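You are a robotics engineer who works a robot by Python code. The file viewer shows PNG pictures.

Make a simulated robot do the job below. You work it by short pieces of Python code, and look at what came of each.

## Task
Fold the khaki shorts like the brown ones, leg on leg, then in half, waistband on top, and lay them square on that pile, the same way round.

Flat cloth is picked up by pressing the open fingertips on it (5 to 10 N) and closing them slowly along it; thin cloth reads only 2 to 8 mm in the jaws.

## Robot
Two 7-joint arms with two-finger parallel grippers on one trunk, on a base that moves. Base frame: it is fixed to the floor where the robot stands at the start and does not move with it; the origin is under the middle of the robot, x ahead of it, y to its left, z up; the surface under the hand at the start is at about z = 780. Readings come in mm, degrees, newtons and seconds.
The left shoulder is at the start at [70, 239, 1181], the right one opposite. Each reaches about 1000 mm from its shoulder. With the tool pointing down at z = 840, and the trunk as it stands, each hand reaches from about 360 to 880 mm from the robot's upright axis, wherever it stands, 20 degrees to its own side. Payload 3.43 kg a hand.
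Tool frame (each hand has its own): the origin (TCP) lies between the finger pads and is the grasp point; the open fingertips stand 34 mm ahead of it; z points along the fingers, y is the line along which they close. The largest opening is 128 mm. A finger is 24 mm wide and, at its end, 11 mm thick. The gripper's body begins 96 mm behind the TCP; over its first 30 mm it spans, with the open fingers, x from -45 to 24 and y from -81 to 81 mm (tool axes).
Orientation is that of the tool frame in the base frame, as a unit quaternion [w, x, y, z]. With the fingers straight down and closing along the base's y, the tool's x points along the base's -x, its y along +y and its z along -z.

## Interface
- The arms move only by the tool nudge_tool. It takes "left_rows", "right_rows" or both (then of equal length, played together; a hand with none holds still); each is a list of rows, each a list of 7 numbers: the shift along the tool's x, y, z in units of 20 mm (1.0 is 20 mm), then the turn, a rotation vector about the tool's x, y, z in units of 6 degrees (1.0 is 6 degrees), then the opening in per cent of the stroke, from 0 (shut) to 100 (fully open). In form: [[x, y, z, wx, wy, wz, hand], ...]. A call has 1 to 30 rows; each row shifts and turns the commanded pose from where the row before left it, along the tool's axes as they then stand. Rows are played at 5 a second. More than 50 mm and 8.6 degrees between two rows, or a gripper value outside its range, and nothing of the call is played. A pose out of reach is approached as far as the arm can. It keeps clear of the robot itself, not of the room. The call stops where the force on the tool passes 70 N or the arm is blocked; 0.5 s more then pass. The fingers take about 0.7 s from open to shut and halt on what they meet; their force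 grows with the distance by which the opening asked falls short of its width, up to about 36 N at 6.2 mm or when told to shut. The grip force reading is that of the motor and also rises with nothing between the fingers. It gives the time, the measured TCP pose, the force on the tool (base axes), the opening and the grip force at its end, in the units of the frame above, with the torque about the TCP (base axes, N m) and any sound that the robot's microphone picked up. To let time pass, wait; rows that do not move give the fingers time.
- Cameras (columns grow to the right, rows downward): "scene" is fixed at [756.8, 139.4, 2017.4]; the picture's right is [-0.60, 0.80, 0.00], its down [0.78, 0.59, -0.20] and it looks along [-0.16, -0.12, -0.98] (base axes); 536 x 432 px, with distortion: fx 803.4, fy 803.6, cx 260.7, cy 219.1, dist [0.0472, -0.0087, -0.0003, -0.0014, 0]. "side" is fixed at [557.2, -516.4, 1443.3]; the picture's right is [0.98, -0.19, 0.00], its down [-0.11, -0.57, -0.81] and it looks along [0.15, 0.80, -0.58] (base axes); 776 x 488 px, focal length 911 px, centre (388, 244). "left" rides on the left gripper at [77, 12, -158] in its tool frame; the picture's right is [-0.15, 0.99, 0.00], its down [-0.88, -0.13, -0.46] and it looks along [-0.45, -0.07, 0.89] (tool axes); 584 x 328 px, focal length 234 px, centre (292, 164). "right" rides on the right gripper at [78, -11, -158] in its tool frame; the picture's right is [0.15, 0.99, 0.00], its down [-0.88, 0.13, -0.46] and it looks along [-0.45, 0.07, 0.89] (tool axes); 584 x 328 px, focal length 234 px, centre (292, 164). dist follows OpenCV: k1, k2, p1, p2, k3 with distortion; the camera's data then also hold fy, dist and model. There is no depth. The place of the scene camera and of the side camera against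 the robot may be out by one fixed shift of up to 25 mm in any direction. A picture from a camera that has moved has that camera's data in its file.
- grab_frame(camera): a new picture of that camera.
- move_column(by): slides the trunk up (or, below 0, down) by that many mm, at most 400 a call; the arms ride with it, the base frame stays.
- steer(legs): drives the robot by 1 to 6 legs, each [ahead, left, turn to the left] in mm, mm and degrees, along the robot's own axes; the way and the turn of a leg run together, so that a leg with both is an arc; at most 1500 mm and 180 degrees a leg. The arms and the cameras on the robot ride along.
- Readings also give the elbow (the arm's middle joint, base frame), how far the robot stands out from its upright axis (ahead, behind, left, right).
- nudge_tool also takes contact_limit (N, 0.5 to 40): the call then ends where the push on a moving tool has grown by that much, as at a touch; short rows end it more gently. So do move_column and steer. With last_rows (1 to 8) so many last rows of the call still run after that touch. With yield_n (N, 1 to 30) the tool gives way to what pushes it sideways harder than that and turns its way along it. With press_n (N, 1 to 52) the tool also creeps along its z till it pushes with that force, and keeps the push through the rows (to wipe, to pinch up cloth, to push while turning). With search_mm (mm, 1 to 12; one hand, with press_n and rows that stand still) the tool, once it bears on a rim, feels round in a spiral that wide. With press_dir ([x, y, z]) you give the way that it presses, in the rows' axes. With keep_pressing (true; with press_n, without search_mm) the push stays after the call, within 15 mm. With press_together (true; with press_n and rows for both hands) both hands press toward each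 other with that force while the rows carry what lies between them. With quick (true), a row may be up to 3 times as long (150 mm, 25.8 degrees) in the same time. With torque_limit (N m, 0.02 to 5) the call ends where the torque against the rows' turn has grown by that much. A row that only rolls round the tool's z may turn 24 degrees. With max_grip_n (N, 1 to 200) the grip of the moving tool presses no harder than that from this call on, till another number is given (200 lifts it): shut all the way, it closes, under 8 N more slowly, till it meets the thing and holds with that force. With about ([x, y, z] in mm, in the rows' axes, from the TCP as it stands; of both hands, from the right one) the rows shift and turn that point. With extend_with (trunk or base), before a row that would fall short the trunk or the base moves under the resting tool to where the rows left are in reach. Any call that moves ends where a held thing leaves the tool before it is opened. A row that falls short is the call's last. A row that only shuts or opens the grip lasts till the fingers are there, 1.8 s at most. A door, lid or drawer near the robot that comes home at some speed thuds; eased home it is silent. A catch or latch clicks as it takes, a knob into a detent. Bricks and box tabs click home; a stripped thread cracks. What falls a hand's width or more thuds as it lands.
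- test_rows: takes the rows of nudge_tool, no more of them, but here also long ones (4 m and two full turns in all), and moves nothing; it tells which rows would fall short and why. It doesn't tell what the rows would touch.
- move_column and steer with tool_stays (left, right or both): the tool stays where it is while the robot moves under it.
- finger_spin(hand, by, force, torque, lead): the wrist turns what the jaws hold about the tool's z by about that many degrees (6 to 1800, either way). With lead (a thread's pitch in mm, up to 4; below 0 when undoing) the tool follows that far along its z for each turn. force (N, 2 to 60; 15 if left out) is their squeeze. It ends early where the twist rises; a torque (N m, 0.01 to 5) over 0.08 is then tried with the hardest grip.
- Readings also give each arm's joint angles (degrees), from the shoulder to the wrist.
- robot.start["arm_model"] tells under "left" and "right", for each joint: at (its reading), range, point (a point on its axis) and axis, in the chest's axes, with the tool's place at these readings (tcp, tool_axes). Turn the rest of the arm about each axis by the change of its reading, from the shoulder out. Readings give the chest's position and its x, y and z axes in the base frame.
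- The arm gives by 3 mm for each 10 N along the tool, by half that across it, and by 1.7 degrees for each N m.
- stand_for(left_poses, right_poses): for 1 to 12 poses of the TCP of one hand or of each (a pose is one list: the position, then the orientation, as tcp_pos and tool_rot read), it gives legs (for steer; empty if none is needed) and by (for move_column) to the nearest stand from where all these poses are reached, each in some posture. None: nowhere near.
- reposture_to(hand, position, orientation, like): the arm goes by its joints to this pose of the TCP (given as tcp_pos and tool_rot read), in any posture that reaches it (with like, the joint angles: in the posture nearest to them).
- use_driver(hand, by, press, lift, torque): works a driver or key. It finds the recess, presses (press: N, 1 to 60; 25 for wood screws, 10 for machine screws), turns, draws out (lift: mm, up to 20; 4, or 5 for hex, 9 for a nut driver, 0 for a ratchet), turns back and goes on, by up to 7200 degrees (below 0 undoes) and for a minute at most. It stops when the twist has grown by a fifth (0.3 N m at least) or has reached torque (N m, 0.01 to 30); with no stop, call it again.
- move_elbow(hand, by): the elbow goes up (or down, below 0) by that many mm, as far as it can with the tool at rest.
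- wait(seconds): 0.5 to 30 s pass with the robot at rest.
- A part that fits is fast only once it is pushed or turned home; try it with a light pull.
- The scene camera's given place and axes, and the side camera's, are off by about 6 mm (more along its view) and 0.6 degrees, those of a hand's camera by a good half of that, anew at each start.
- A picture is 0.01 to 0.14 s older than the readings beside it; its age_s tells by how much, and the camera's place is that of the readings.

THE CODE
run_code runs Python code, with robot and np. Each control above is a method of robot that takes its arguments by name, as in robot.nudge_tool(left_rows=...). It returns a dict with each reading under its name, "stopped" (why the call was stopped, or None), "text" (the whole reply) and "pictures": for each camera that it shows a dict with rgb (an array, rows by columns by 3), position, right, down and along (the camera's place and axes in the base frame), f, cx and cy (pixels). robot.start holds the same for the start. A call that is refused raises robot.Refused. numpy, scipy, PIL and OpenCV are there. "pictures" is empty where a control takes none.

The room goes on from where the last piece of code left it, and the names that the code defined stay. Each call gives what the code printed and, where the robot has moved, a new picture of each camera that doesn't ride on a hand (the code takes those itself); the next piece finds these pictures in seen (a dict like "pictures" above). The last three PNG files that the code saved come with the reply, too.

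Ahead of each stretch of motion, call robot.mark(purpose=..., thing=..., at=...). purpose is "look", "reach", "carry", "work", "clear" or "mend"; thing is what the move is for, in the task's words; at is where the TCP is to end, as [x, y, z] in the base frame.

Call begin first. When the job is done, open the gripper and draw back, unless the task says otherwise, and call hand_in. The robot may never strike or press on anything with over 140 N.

Request:
begin()

```text
The code runs in /workdir/runs/start0.
time_s: 0.0
left_tcp_pos: [595.7, 291.1, 1118.9]
left_tool_rot: [-0.001, -0.001, 1.0, 0.0]
left_contact_force: [0.0, 0.0, 0.0]
left_torque: [0.0, 0.0, 0.0]
left_opening: 127.9
left_grasp_force: 0.1
left_joint angles: [112.3, 47.2, -95.9, 98.4, -73.5, 98.1, -128.3]
left_elbow: [363.0, 531.0, 1298.0]
right_tcp_pos: [421.5, -133.1, 1013.6]
right_tool_rot: [-0.001, 0.001, 1.0, 0.0]
right_contact_force: [0.0, 0.0, 0.0]
right_torque: [0.0, 0.0, 0.0]
right_opening: 127.9
right_grasp_force: 0.0
right_joint angles: [97.5, 36.9, -85.9, 133.6, 100.2, -92.1, 97.1]
right_elbow: [429.0, -471.0, 1231.0]
trunk travel left (down, up): [-661.0, 279.0]
robot x, y, heading: [-2.0, 1.1, 0.1]
stands out: [650.0, 300.0, 610.0, 540.0]
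chest position: [2.3, 0.3, 1183.0]
chest axes: [[1.0, 0.0001, -0.002], [-0.0001, 1.0, -0.0002], [0.002, 0.0002, 1.0]]
at 0 s; pictures: scene, side
```

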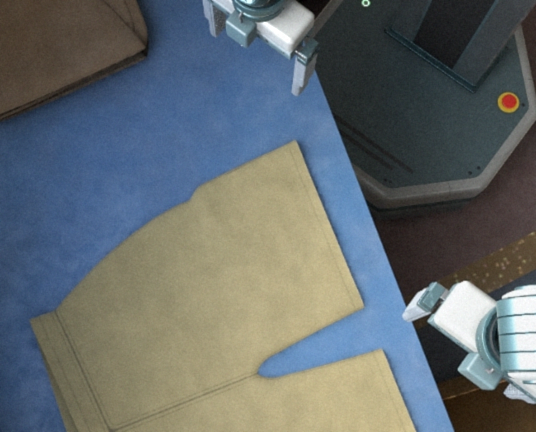

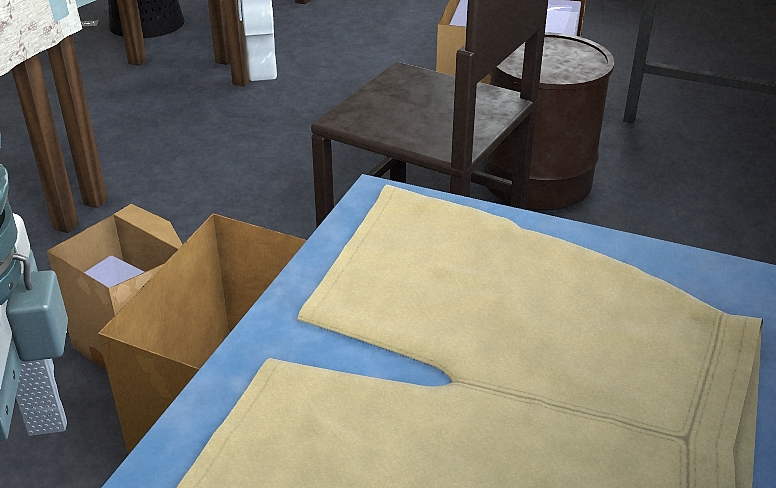

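```python
import cv2, json
from PIL import Image
print(robot.start.keys())
print(robot.start['text'] if 'text' in robot.start else '')
P={}
for c in ['scene','side','left','right']:
    r=robot.grab_frame(camera=c)
    P[c]=r['pictures'][c]
    print(c,{k:v for k,v in P[c].items() if k!='rgb'})
def save(p,name,s=2):
    a=p['rgb'] if isinstance(p,dict) else p
    Image.fromarray(a).resize((int(a.shape[1]*s),int(a.shape[0]*s)),Image.LANCZOS).save(name)
save(P['scene'],'scene.png',2);save(P['left'],'left.png',2);save(P['right'],'right.png',2)
print(robot.start['arm_model'])
```

```text
dict_keys(['stopped', 'text', 'time_s', 'left_tcp_pos', 'left_tool_rot', 'left_contact_force', 'left_torque', 'left_opening', 'left_grasp_force', 'left_joint angles', 'left_elbow', 'right_tcp_pos', 'right_tool_rot', 'right_contact_force', 'right_torque', 'right_opening', 'right_grasp_force', 'right_joint angles', 'right_elbow', 'trunk travel left (down, up)', 'robot x, y, heading', 'stands out', 'chest position', 'chest axes', 'pictures', 'arm_model'])
time_s: 0.0
left_tcp_pos: [595.7, 291.1, 1118.9]
left_tool_rot: [-0.001, -0.001, 1.0, 0.0]
left_contact_force: [0.0, 0.0, 0.0]
left_torque: [0.0, 0.0, 0.0]
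left_opening: 127.9
left_grasp_force: 0.1
left_joint angles: [112.3, 47.2, -95.9, 98.4, -73.5, 98.1, -128.3]
left_elbow: [363.0, 531.0, 1298.0]
right_tcp_pos: [421.5, -133.1, 1013.6]
right_tool_rot: [-0.001, 0.001, 1.0, 0.0]
right_contact_force: [0.0, 0.0, 0.0]
right_torque: [0.0, 0.0, 0.0]
right_opening: 127.9
right_grasp_force: 0.0
right_joint angles: [97.5, 36.9, -85.9, 133.6, 100.2, -92.1, 97.1]
right_elbow: [429.0, -471.0, 1231.0]
trunk travel left (down, up): [-661.0, 279.0]
robot x, y, heading: [-2.0, 1.1, 0.1]
stands out: [650.0, 300.0, 610.0, 540.0]
chest position: [2.3, 0.3, 1183.0]
chest axes: [[1.0, 0.0001, -0.002], [-0.0001, 1.0, -0.0002], [0.002, 0.0002, 1.0]]
scene {'position': array([ 756.8,  139.4, 2017.4]), 'right': array([-0.603 ,  0.7977,  0.    ]), 'down': array([ 0.7818,  0.591 , -0.1987]), 'along': array([-0.1585, -0.1198, -0.9801]), 'f': 803.4, 'cx': 260.7, 'cy': 219.1, 'fy': 803.6, 'dist': array([ 0.0472, -0.0087, -0.0003, -0.0014,  0.    ]), 'model': 'radial', 'age_s': 0.033}
side {'position': array([ 557.2, -516.4, 1443.3]), 'right': array([ 0.9821, -0.1884,  0.    ]), 'down': array([-0.1101, -0.574 , -0.8114]), 'along': array([ 0.1528,  0.7969, -0.5845]), 'f': 910.6, 'cx': 388.0, 'cy': 244.0, 'age_s': 0.037}
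left {'position': array([ 517.7,  301.7, 1276.7]), 'right': array([ 1.448e-01,  9.895e-01, -2.000e-04]), 'down': array([ 0.881 , -0.1289,  0.4552]), 'along': array([ 0.4504, -0.0661, -0.8903]), 'f': 234.3, 'cx': 292.0, 'cy': 164.0, 'age_s': 0.047}
right {'position': array([ 343.4, -144.2, 1171.9]), 'right': array([-1.451e-01,  9.894e-01, -4.000e-04]), 'down': array([0.8805, 0.1293, 0.4562]), 'along': array([ 0.4515,  0.0659, -0.8899]), 'f': 234.3, 'cx': 292.0, 'cy': 164.0, 'age_s': 0.056}
{'left': {'at': [112.28, 47.15, -95.95, 98.36, -73.47, 98.12, -128.31], 'range': [[-66.0, 170.0], [-23.0, 147.0], [-147.0, 147.0], [2.0, 144.0], [-164.0, 164.0], [-115.0, 115.0], [-172.0, 172.0]], 'point': [[67.7, 163.0, -1.7], [67.7, 239.2, -1.6], [148.5, 333.4, 31.7], [360.3, 531.2, 115.4], [450.2, 468.1, 139.9], [590.9, 290.5, 172.5], [591.0, 290.5, 117.5]], 'axis': [[0.0, -1.0, -0.0002], [-0.381, -0.0002, 0.9246], [-0.6287, -0.7331, -0.2592], [0.3087, 0.0707, -0.9485], [-0.6147, 0.7758, -0.1422], [0.7837, 0.6211, 0.0014], [-0.0017, -0.0001, 1.0]], 'slides': [False, False, False, False, False, False, False], 'tcp': [591.3, 290.5, -63.5], 'tool_axes': [[-1.0, -0.0016, -0.0017], [-0.0016, 1.0, 0.0001], [0.0017, 0.0001, -1.0]]}, 'right': {'at': [97.46, 36.94, -85.9, 133.58, 100.2, -92.09, 97.11], 'range': [[-66.0, 170.0], [-23.0, 147.0], [-147.0, 147.0], [2.0, 144.0], [-164.0, 164.0], [-115.0, 115.0], [-172.0, 172.0]], 'point': [[67.7, -163.6, -1.7], [67.7, -239.7, -1.7], [169.5, -317.0, 11.8], [426.2, -471.2, 48.3], [444.9, -360.6, 58.0], [416.8, -133.6, 66.3], [417.0, -133.6, 11.3]], 'axis': [[0.0, -1.0, -0.0002], [0.1319, 0.0002, -0.9913], [0.7923, -0.601, 0.1053], [-0.1741, -0.0574, 0.983], [-0.1226, 0.9918, 0.0362], [0.9925, 0.1225, 0.0029], [0.0029, 0.0001, -1.0]], 'slides': [False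, False, False, False, False, False, False], 'tcp': [417.5, -133.6, -169.7], 'tool_axes': [[-1.0, 0.0012, -0.0029], [0.0012, 1.0, 0.0001], [0.0029, 0.0001, -1.0]]}}
at 0 s; pictures: scene.png, left.png, right.png
```

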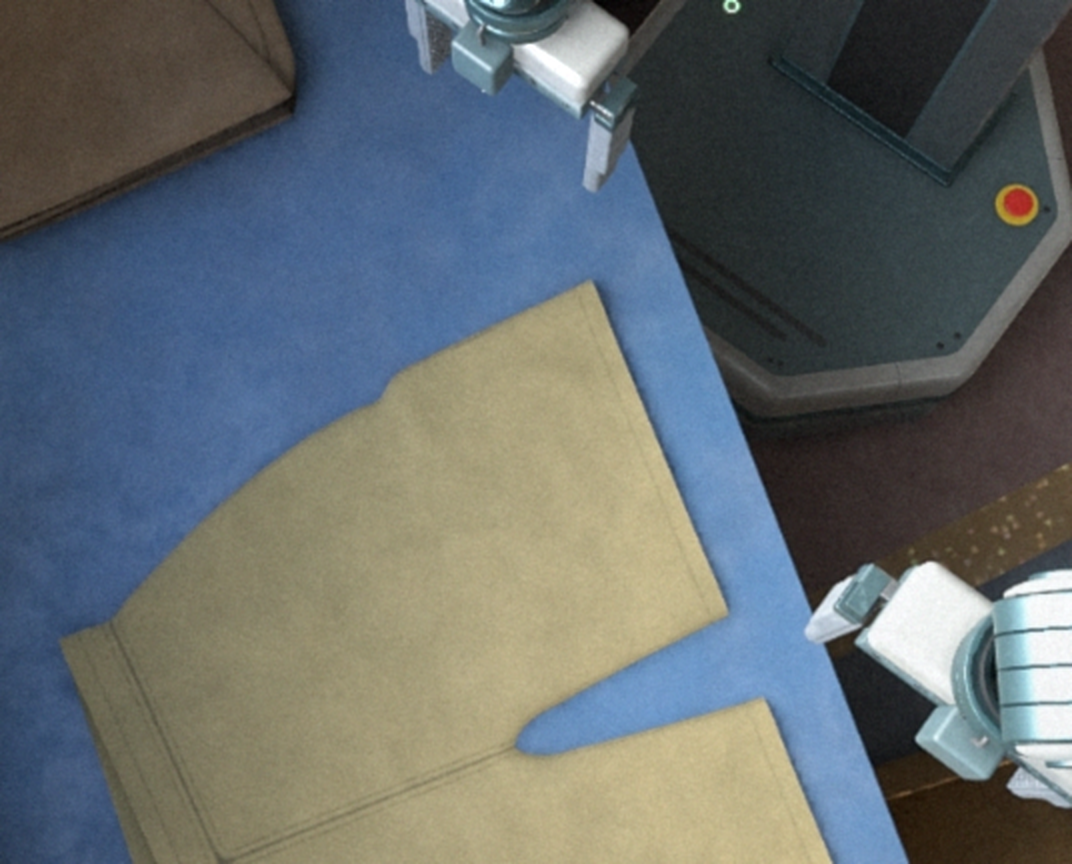

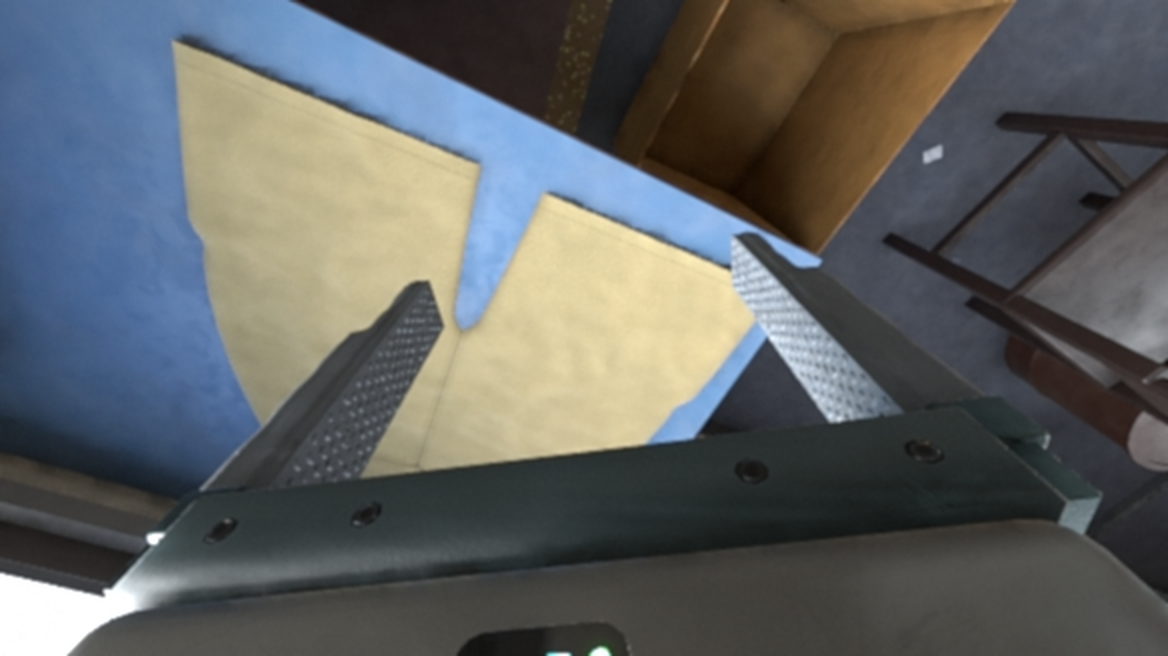

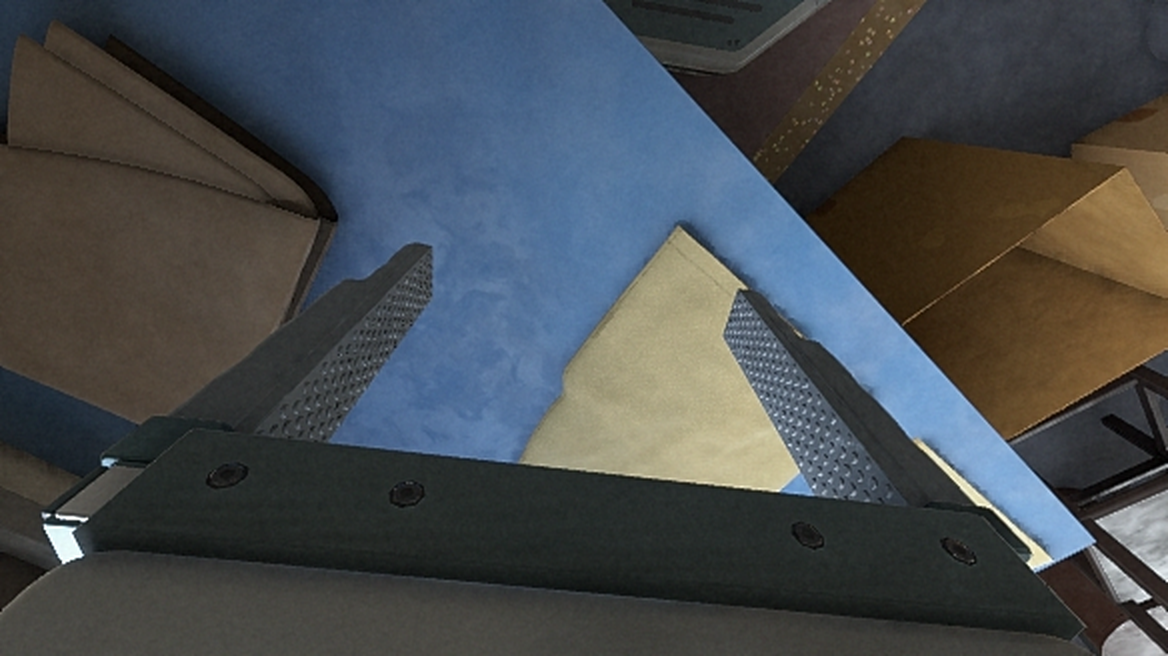

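```python
def proj(p,X):
    X=np.asarray(X,float)
    d=X-np.asarray(p['position'])
    x=d@np.asarray(p['right']);y=d@np.asarray(p['down']);z=d@np.asarray(p['along'])
    zz=np.where(z>1,z,np.nan)
    x=x/zz;y=y/zz
    if 'dist' in p and p['dist'] is not None:
        k1,k2,p1,p2,k3=p['dist'];r2=x*x+y*y
        rad=1+k1*r2+k2*r2**2+k3*r2**3
        rad=np.where(r2<1.0,rad,np.nan)
        x,y=x*rad+2*p1*x*y+p2*(r2+2*x*x),y*rad+p1*(r2+2*y*y)+2*p2*x*y
    return np.stack([p['f']*x+p['cx'],p.get('fy',p['f'])*y+p['cy']],-1)
def ray(p,u,v):
    x=(u-p['cx'])/p['f'];y=(v-p['cy'])/p.get('fy',p['f'])
    if 'dist' in p and p['dist'] is not None:
        K=np.array([[p['f'],0,p['cx']],[0,p.get('fy',p['f']),p['cy']],[0,0,1]])
        x,y=cv2.undistortPoints(np.array([[[u,v]]],float),K,np.array(p['dist']))[0,0]
    d=x*np.asarray(p['right'])+y*np.asarray(p['down'])+np.asarray(p['along'])
    return d/np.linalg.norm(d)
def back(p,u,v,z=780):
    d=ray(p,u,v);o=np.asarray(p['position'])
    return o+d*(z-o[2])/d[2]
def ortho(p,z=780,xr=(150,1250),yr=(-800,800),s=0.8,grid=True,gain=1):
    # picture: up = +x, left = +y
    H=int((xr[1]-xr[0])*s);W=int((yr[1]-yr[0])*s)
    xs=xr[1]-(np.arange(H)+.5)/s; ys=yr[1]-(np.arange(W)+.5)/s
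    X,Y=np.meshgrid(xs,ys,indexing='ij')
    uv=proj(p,np.stack([X,Y,np.full_like(X,z)],-1))
    uv=np.nan_to_num(uv,nan=-1000).astype(np.float32)
    im=cv2.remap(p['rgb'],uv[...,0],uv[...,1],cv2.INTER_CUBIC)
    if gain!=1: im=np.clip(im.astype(float)*gain,0,255).astype(np.uint8)
    if grid: im=drawgrid(im,xr,yr,s)
    return im
def drawgrid(im,xr,yr,s,step=100):
    im=im.copy();ov=im.copy();H,W=im.shape[:2]
    for x in range(int(np.ceil(xr[0]/step))*step,xr[1]+1,step):
        r=int((xr[1]-x)*s);cv2.line(ov,(0,r),(W,r),(255,255,255),1);cv2.putText(im,str(x),(2,r-2),0,0.45,(255,255,0),1);cv2.putText(ov,str(x),(2,r-2),0,0.45,(255,255,0),1)
    for y in range(int(np.ceil(yr[0]/step))*step,yr[1]+1,step):
        c=int((yr[1]-y)*s);cv2.line(ov,(c,0),(c,H),(255,255,255),1);cv2.putText(im,str(y),(c+2,12),0,0.45,(255,255,0),1);cv2.putText(ov,str(y),(c+2,12),0,0.45,(255,255,0),1)
    return cv2.addWeighted(im,.75,ov,.25,0)
Image.fromarray(ortho(P['scene'])).save('o1.png')
Image.fromarray(ortho(P['side'])).save('o2.png')
a=ortho(P['right']);b=ortho(P['left'])
Image.fromarray(np.vstack([a,b])).save('o3.png')
```

```text
at 0 s; pictures: o1.png, o2.png, o3.png
```

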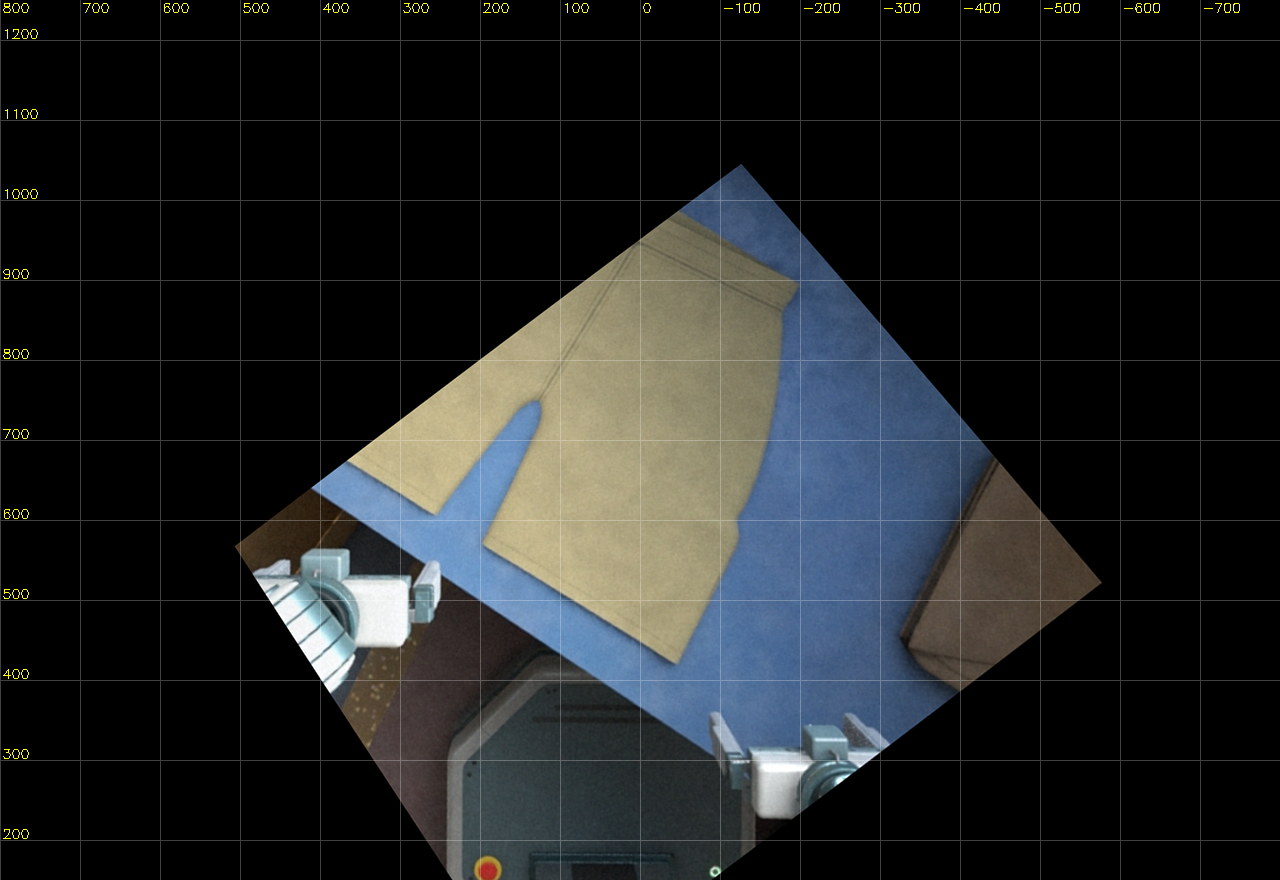

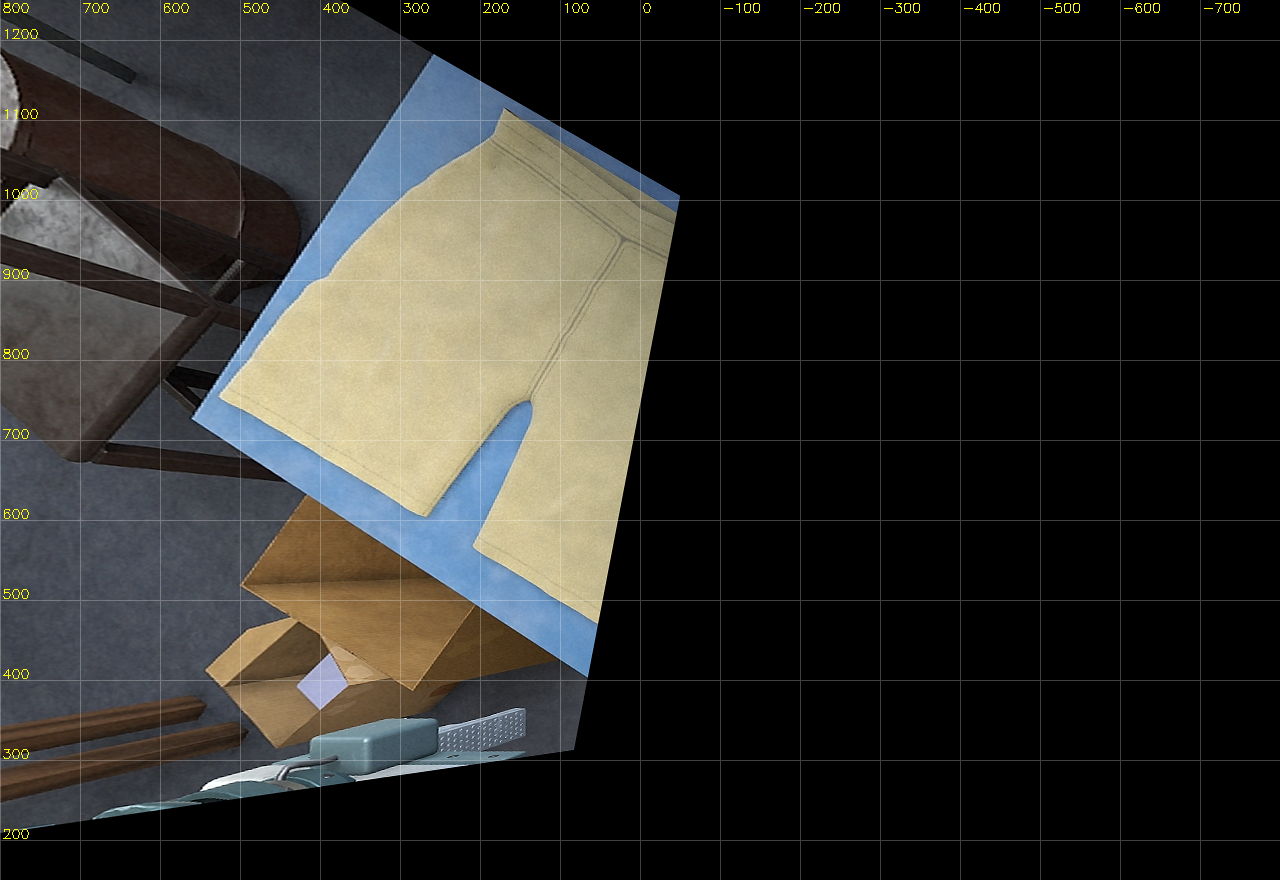

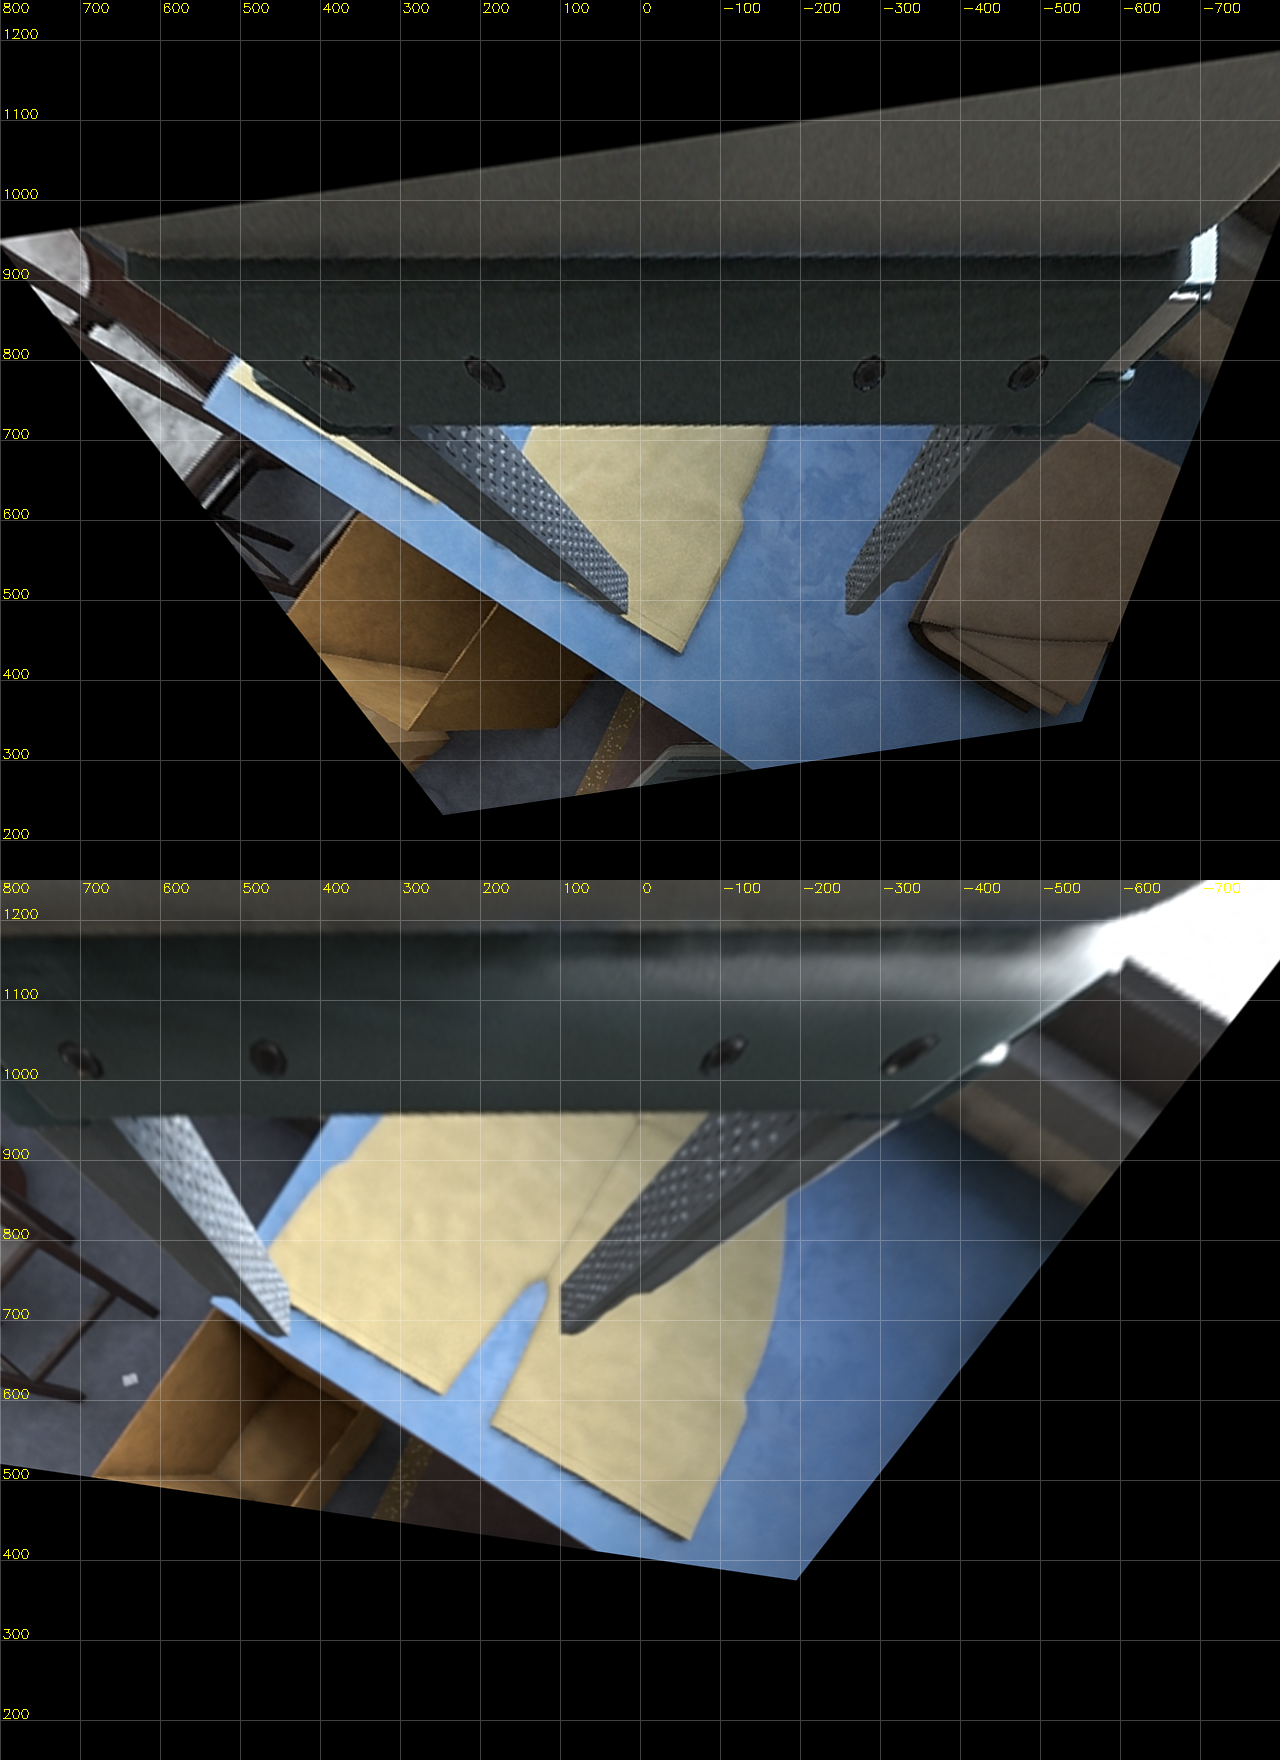

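```python
def crop(p,box,name,s=4,gain=1.0,gam=1.0):
    a=p['rgb'][box[1]:box[3],box[0]:box[2]].astype(float)/255
    a=np.clip(a*gain,0,1)**gam
    Image.fromarray((a*255).astype(np.uint8)).resize(((box[2]-box[0])*s,(box[3]-box[1])*s),Image.BICUBIC).save(name)
# average several frames to lower the grain
def avg(c,n=6):
    L=[robot.grab_frame(camera=c)['pictures'][c] for _ in range(n)]
    p=dict(L[-1]);p['rgb']=np.mean([l['rgb'].astype(float) for l in L],0).round().astype(np.uint8);return p
for c in P: P[c]=avg(c)
P0=dict(P)
crop(P['right'],(0,0,200,260),'a.png',5,1.8,0.8)
crop(P['right'],(280,0,584,300),'b.png',4,1.5,0.7)
crop(P['scene'],(290,0,536,432),'c.png',3,1.5,0.7)
```

```text
at 0 s; pictures: a.png, b.png, c.png
```

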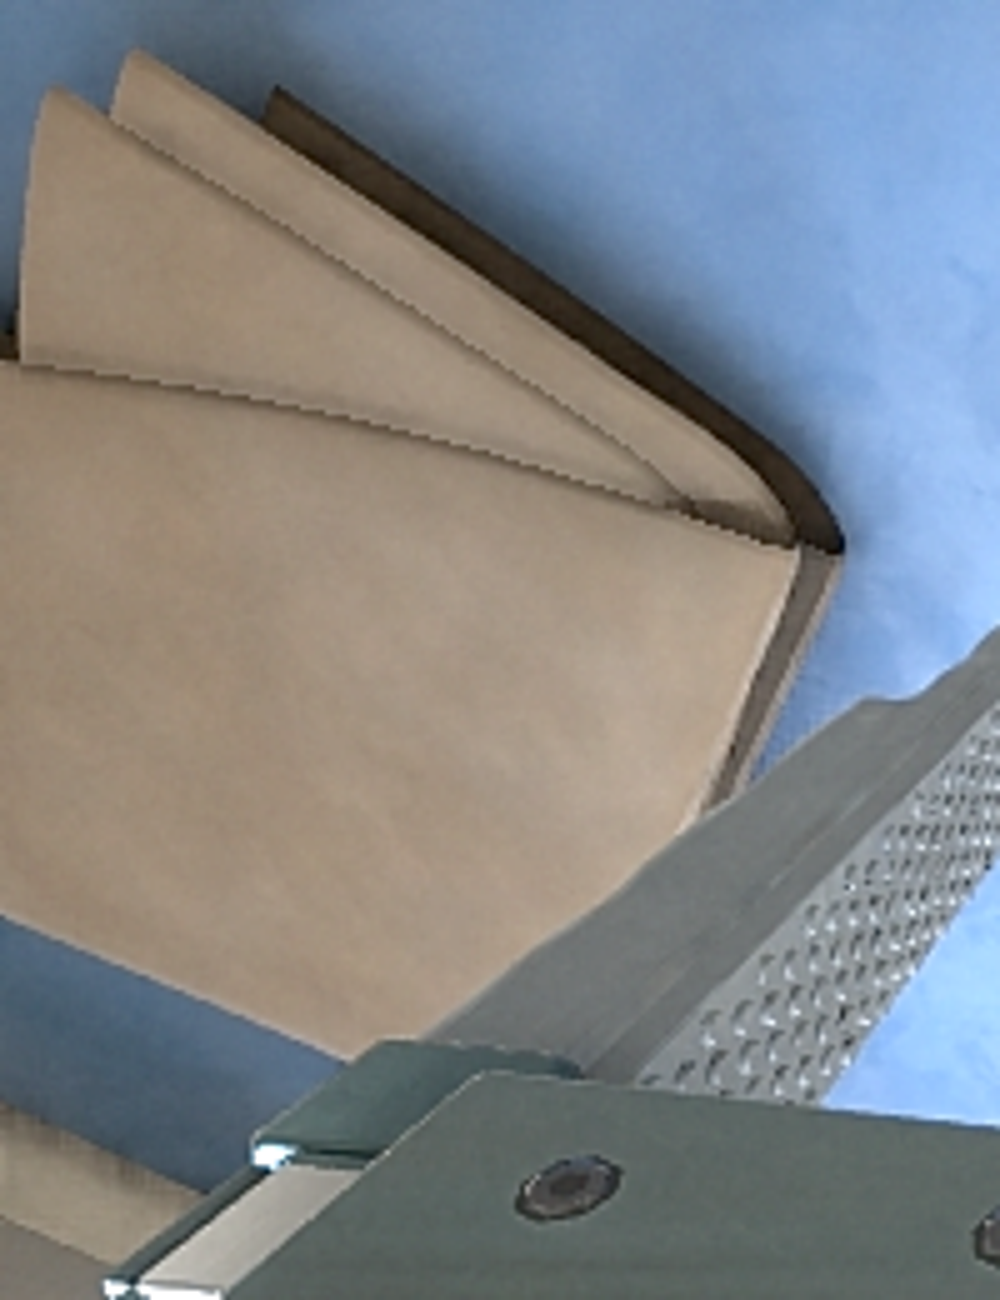

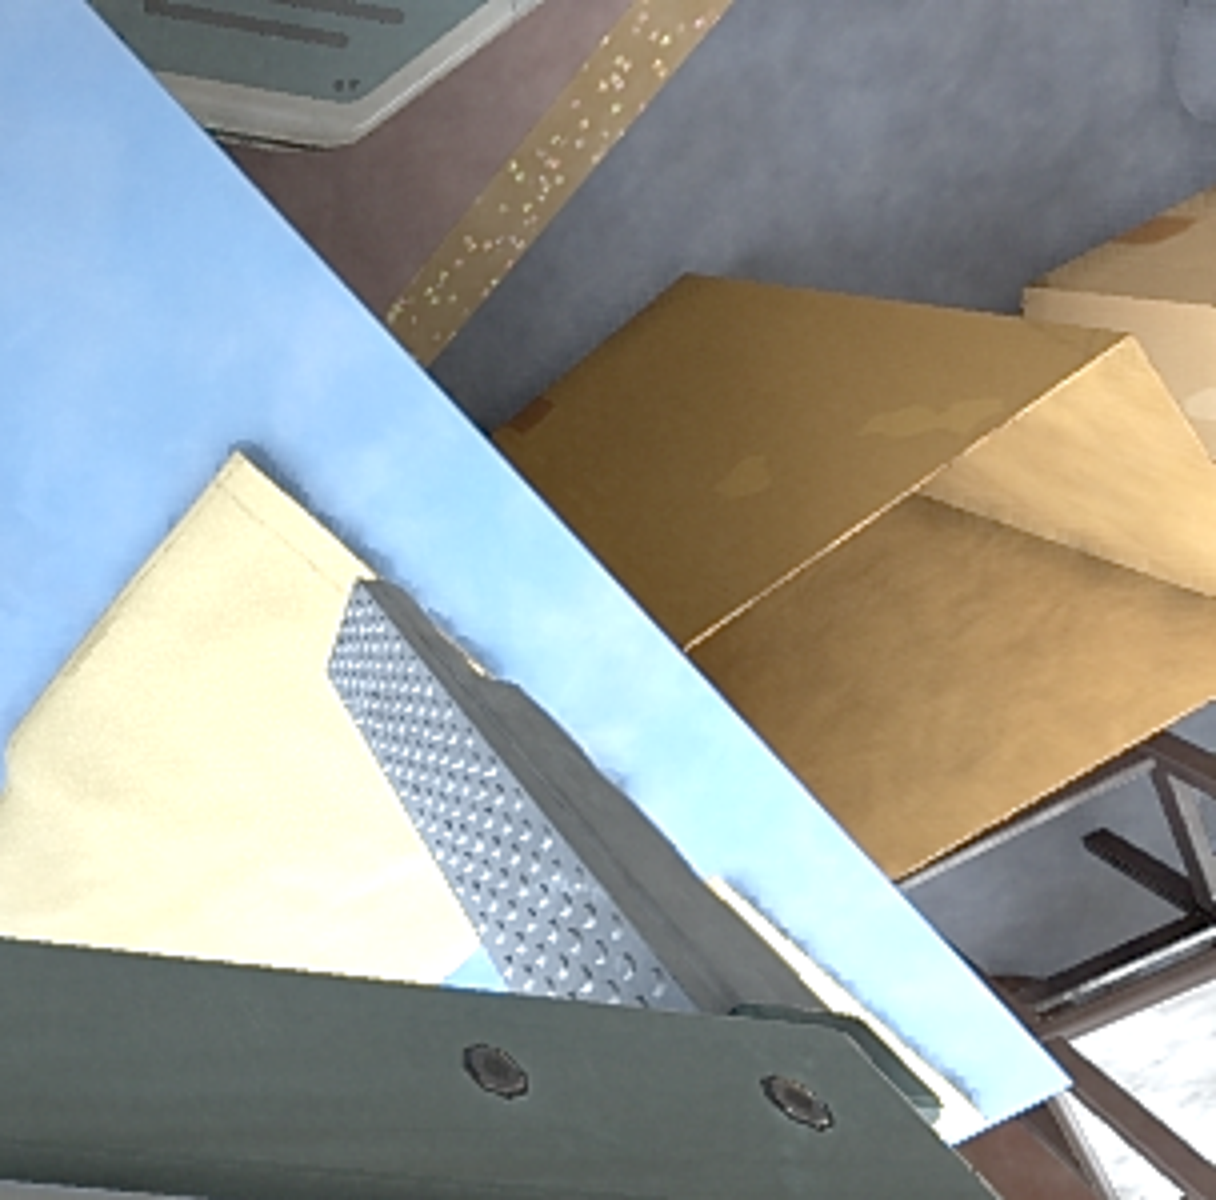

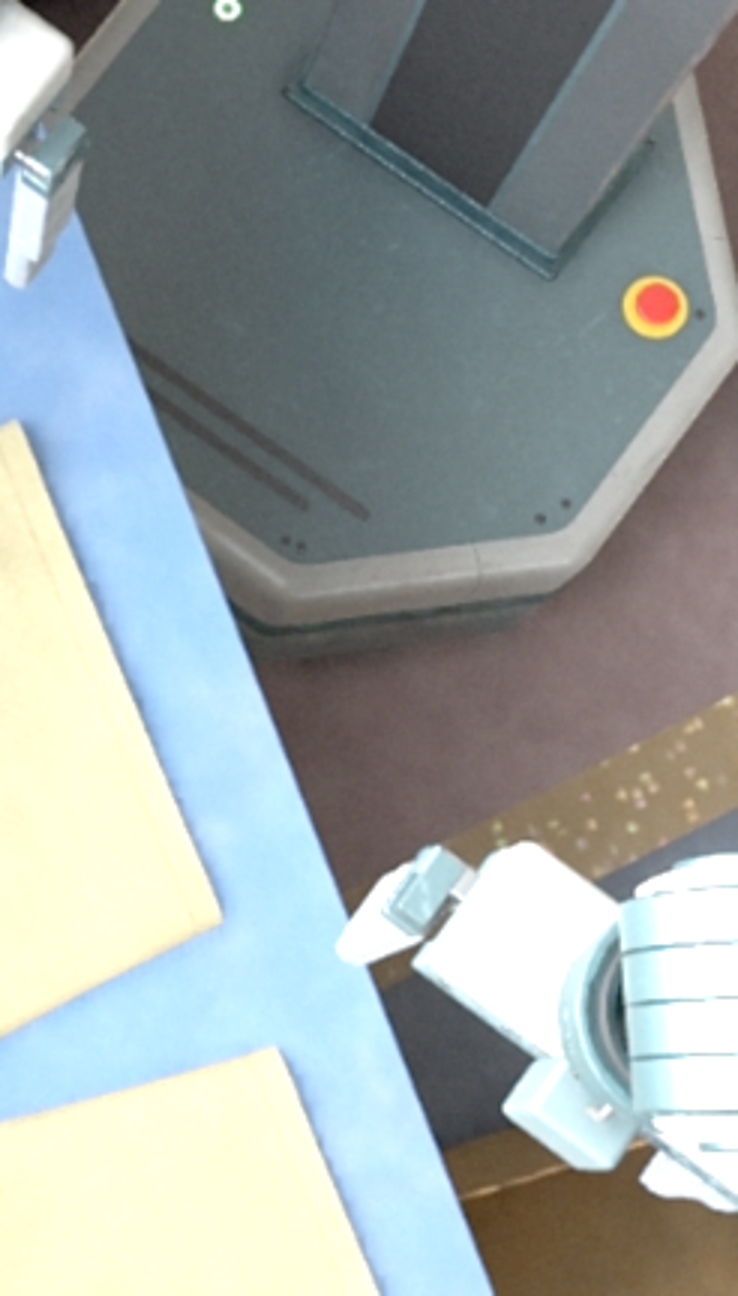

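```python
def tri(obs):
    A=np.zeros((3,3));b=np.zeros(3)
    for p,u,v in obs:
        d=ray(p,u,v);M=np.eye(3)-np.outer(d,d);A+=M;b+=M@np.asarray(p['position'])
    X=np.linalg.solve(A,b)
    res=[np.linalg.norm(np.cross(X-np.asarray(p['position']),ray(p,u,v))) for p,u,v in obs]
    return X.round(1),np.round(res,1)
TH=np.radians(-32.9);U=np.array([np.cos(TH),np.sin(TH),0]);V=np.array([-np.sin(TH),np.cos(TH),0]);Z=np.array([0,0,1.])
def uv(X): return np.array([X@U,X@V,X[2]]).round(1)
def W(u,v,z): return u*U+v*V+z*Z
print('carton top corner',tri([(P['right'],280+1130/4,335/4),(P['side'],99,335)]))
X,_=tri([(P['right'],280+1130/4,335/4),(P['side'],99,335)]);print(uv(X))
print('carton foot',back(P['right'],280+688/4,272/4,0),uv(back(P['right'],280+688/4,272/4,0)), uv(back(P['right'],280+495/4,428/4,0)))
print('carton other',uv(back(P['side'],214,214,X[2])),uv(back(P['side'],304,239,X[2])),uv(back(P['side'],198,368,X[2])))
print('base corner',tri([(P['right'],280+345/4,103/4),(P['scene'],290+298/3,563/3)]))
for z in (200,250,300):
    print(z,[back(P['scene'],290+a/3,b/3,z).round() for a,b in [(280,620),(580,570),(738,350),(285,95),(552,277)]])
crop(P['scene'],(0,0,180,140),'a.png',6,2.0,0.8)
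crop(P['left'],(0,120,200,328),'b.png',5,1.8,0.7)
crop(P['scene'],(10,280,200,432),'c.png',6,1.2,1)
```

```text
carton top corner (array([333.8, 530.1, 568.8]), array([2.5, 2.5]))
[ -7.7 626.4 568.8]
carton foot [334.30970176 604.97733263   0.        ] [-47.9 689.5   0. ] [209.9 670.    0. ]
carton other [-18.2 963.8 568.8] [158.4 955.3 568.8] [159.3 624.1 568.8]
base corner (array([243.4, 105.9, 239.5]), array([10.1, 10.1]))
200 [array([268., 126., 200.]), array([ 97., 288., 200.]), array([-125.,  287.,  200.]), array([ -86., -122.,  200.]), array([-88., 136., 200.])]
250 [array([282., 126., 250.]), array([115., 284., 250.]), array([-101.,  283.,  250.]), array([ -63., -114.,  250.]), array([-64., 136., 250.])]
300 [array([295., 127., 300.]), array([133., 280., 300.]), array([-76., 279., 300.]), array([ -40., -107.,  300.]), array([-41., 137., 300.])]
at 0 s; pictures: a.png, b.png, c.png
```

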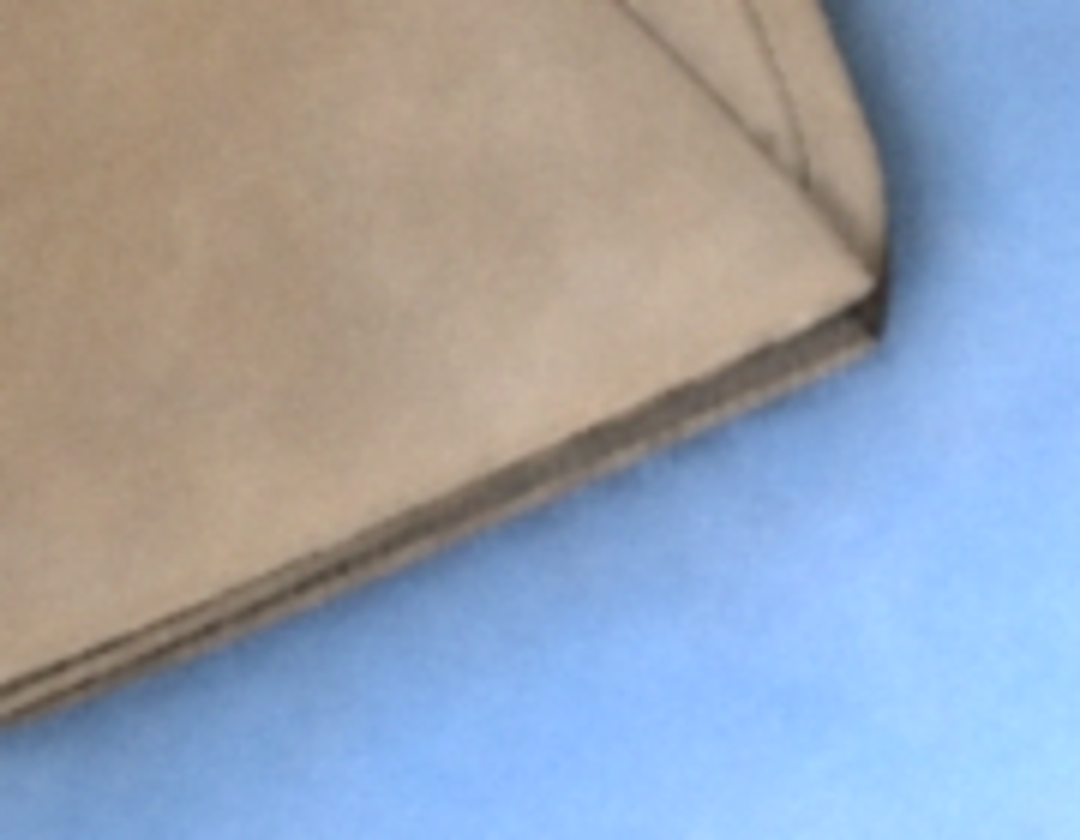

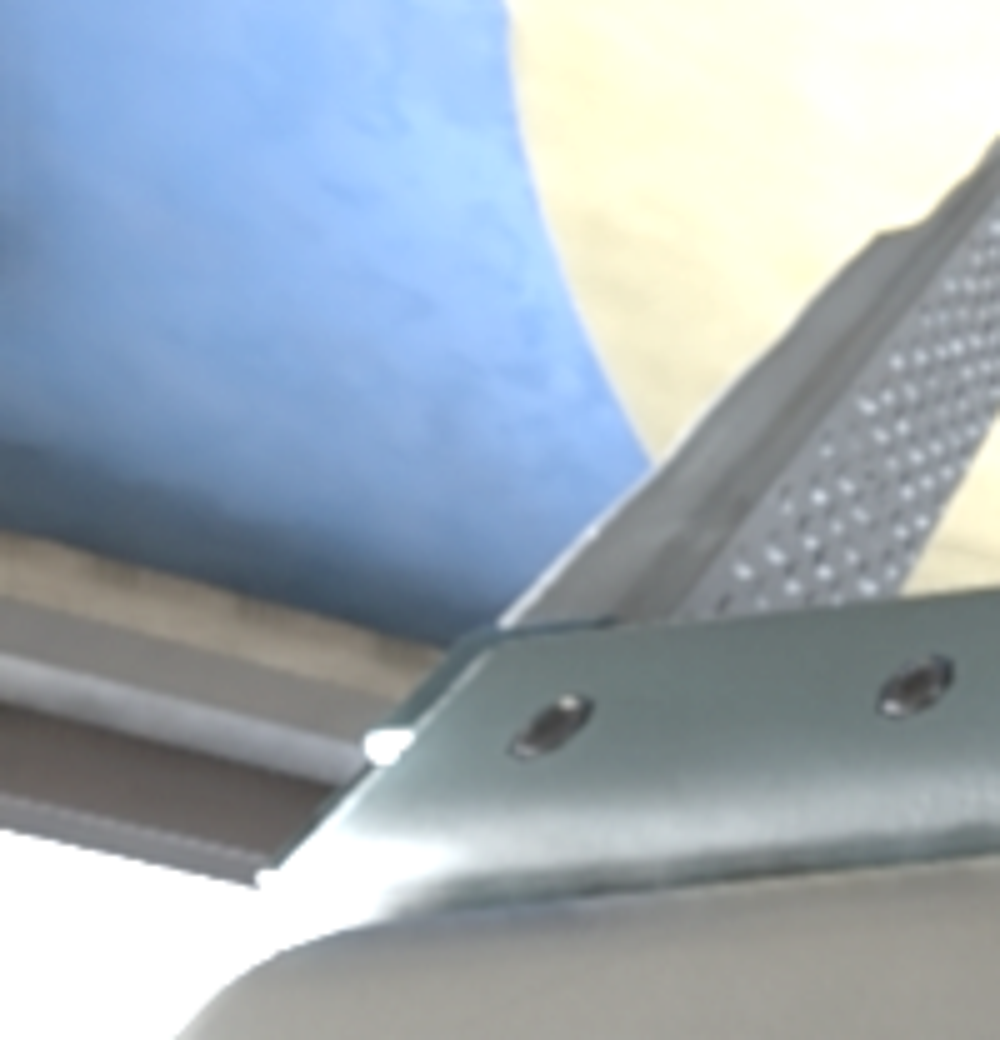

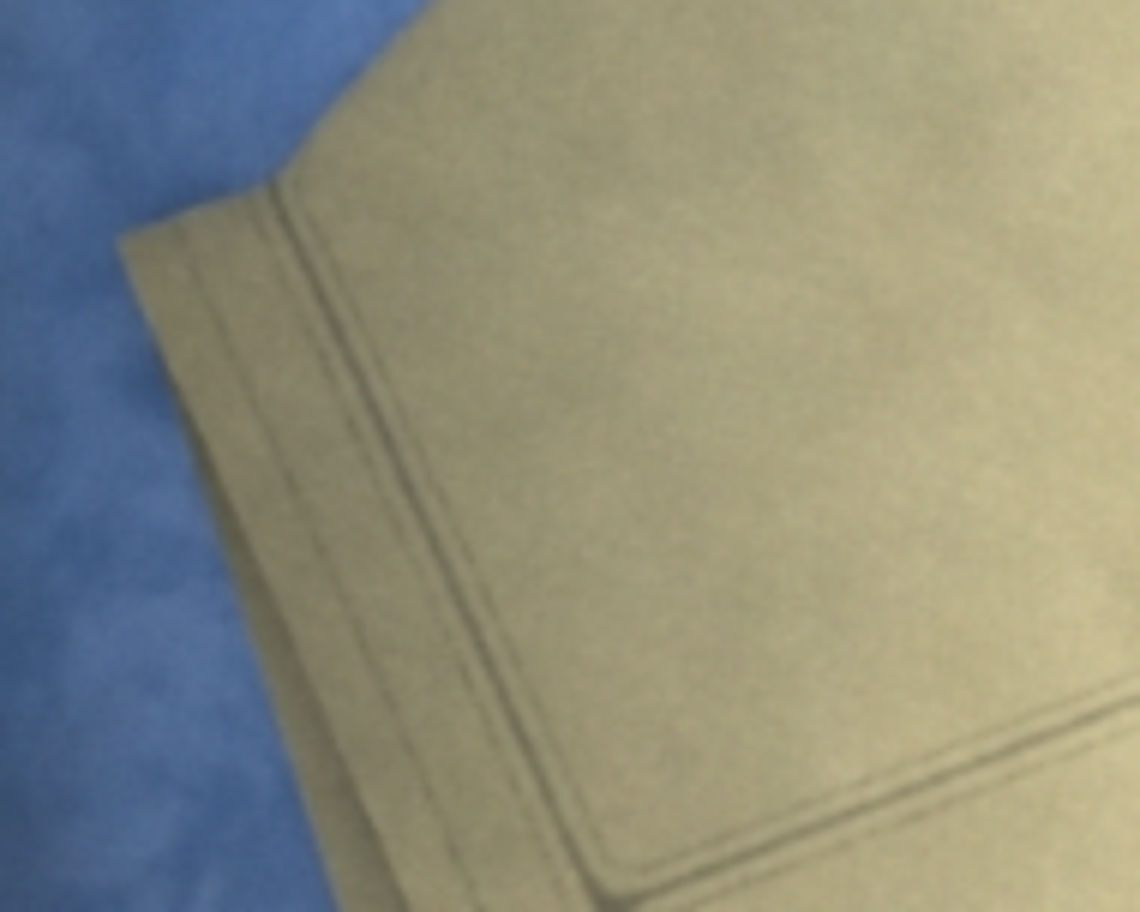

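```python
from scipy.spatial.transform import Rotation as Rot
def q2R(q): return Rot.from_quat([q[1],q[2],q[3],q[0]]).as_matrix()
def R2q(R):
    q=Rot.from_matrix(R).as_quat();return [q[3],q[0],q[1],q[2]]
S=robot.start
def tips(st,h):
    p=np.array(st[h+'_tcp_pos']);R=q2R(st[h+'_tool_rot']);o=st[h+'_opening']/2
    return np.array([p+R@np.array([x,s*(o+t),34]) for s in(-1,1) for x in(-12,12) for t in(0,11)])
def zoom(p,box,s,pts=None,gain=1,gam=1):
    a=p['rgb'][box[1]:box[3],box[0]:box[2]].astype(float)/255
    a=(np.clip(a*gain,0,1)**gam*255).astype(np.uint8)
    im=cv2.resize(a,None,fx=s,fy=s,interpolation=cv2.INTER_CUBIC)
    if pts is not None:
        for q in proj(p,pts):
            if np.isfinite(q).all(): cv2.circle(im,(int((q[0]-box[0]+.5)*s),int((q[1]-box[1]+.5)*s)),3,(255,0,0),-1)
    return im
T=np.vstack([tips(S,'left'),tips(S,'right')])
a=zoom(P['scene'],(190,0,330,110),6,T);b=zoom(P['scene'],(385,270,525,380),6,T)
Image.fromarray(np.vstack([a,b])).save('a.png')
Image.fromarray(zoom(P['side'],(0,340,120,470),7,T)).save('b.png')
a=zoom(P['left'],(180,100,420,190),5,T,1.3,.8);b=zoom(P['right'],(180,100,420,190),5,T,1.3,.8)
Image.fromarray(np.vstack([a,b])).save('c.png')
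```

```text
at 0 s; pictures: a.png, b.png, c.png
```

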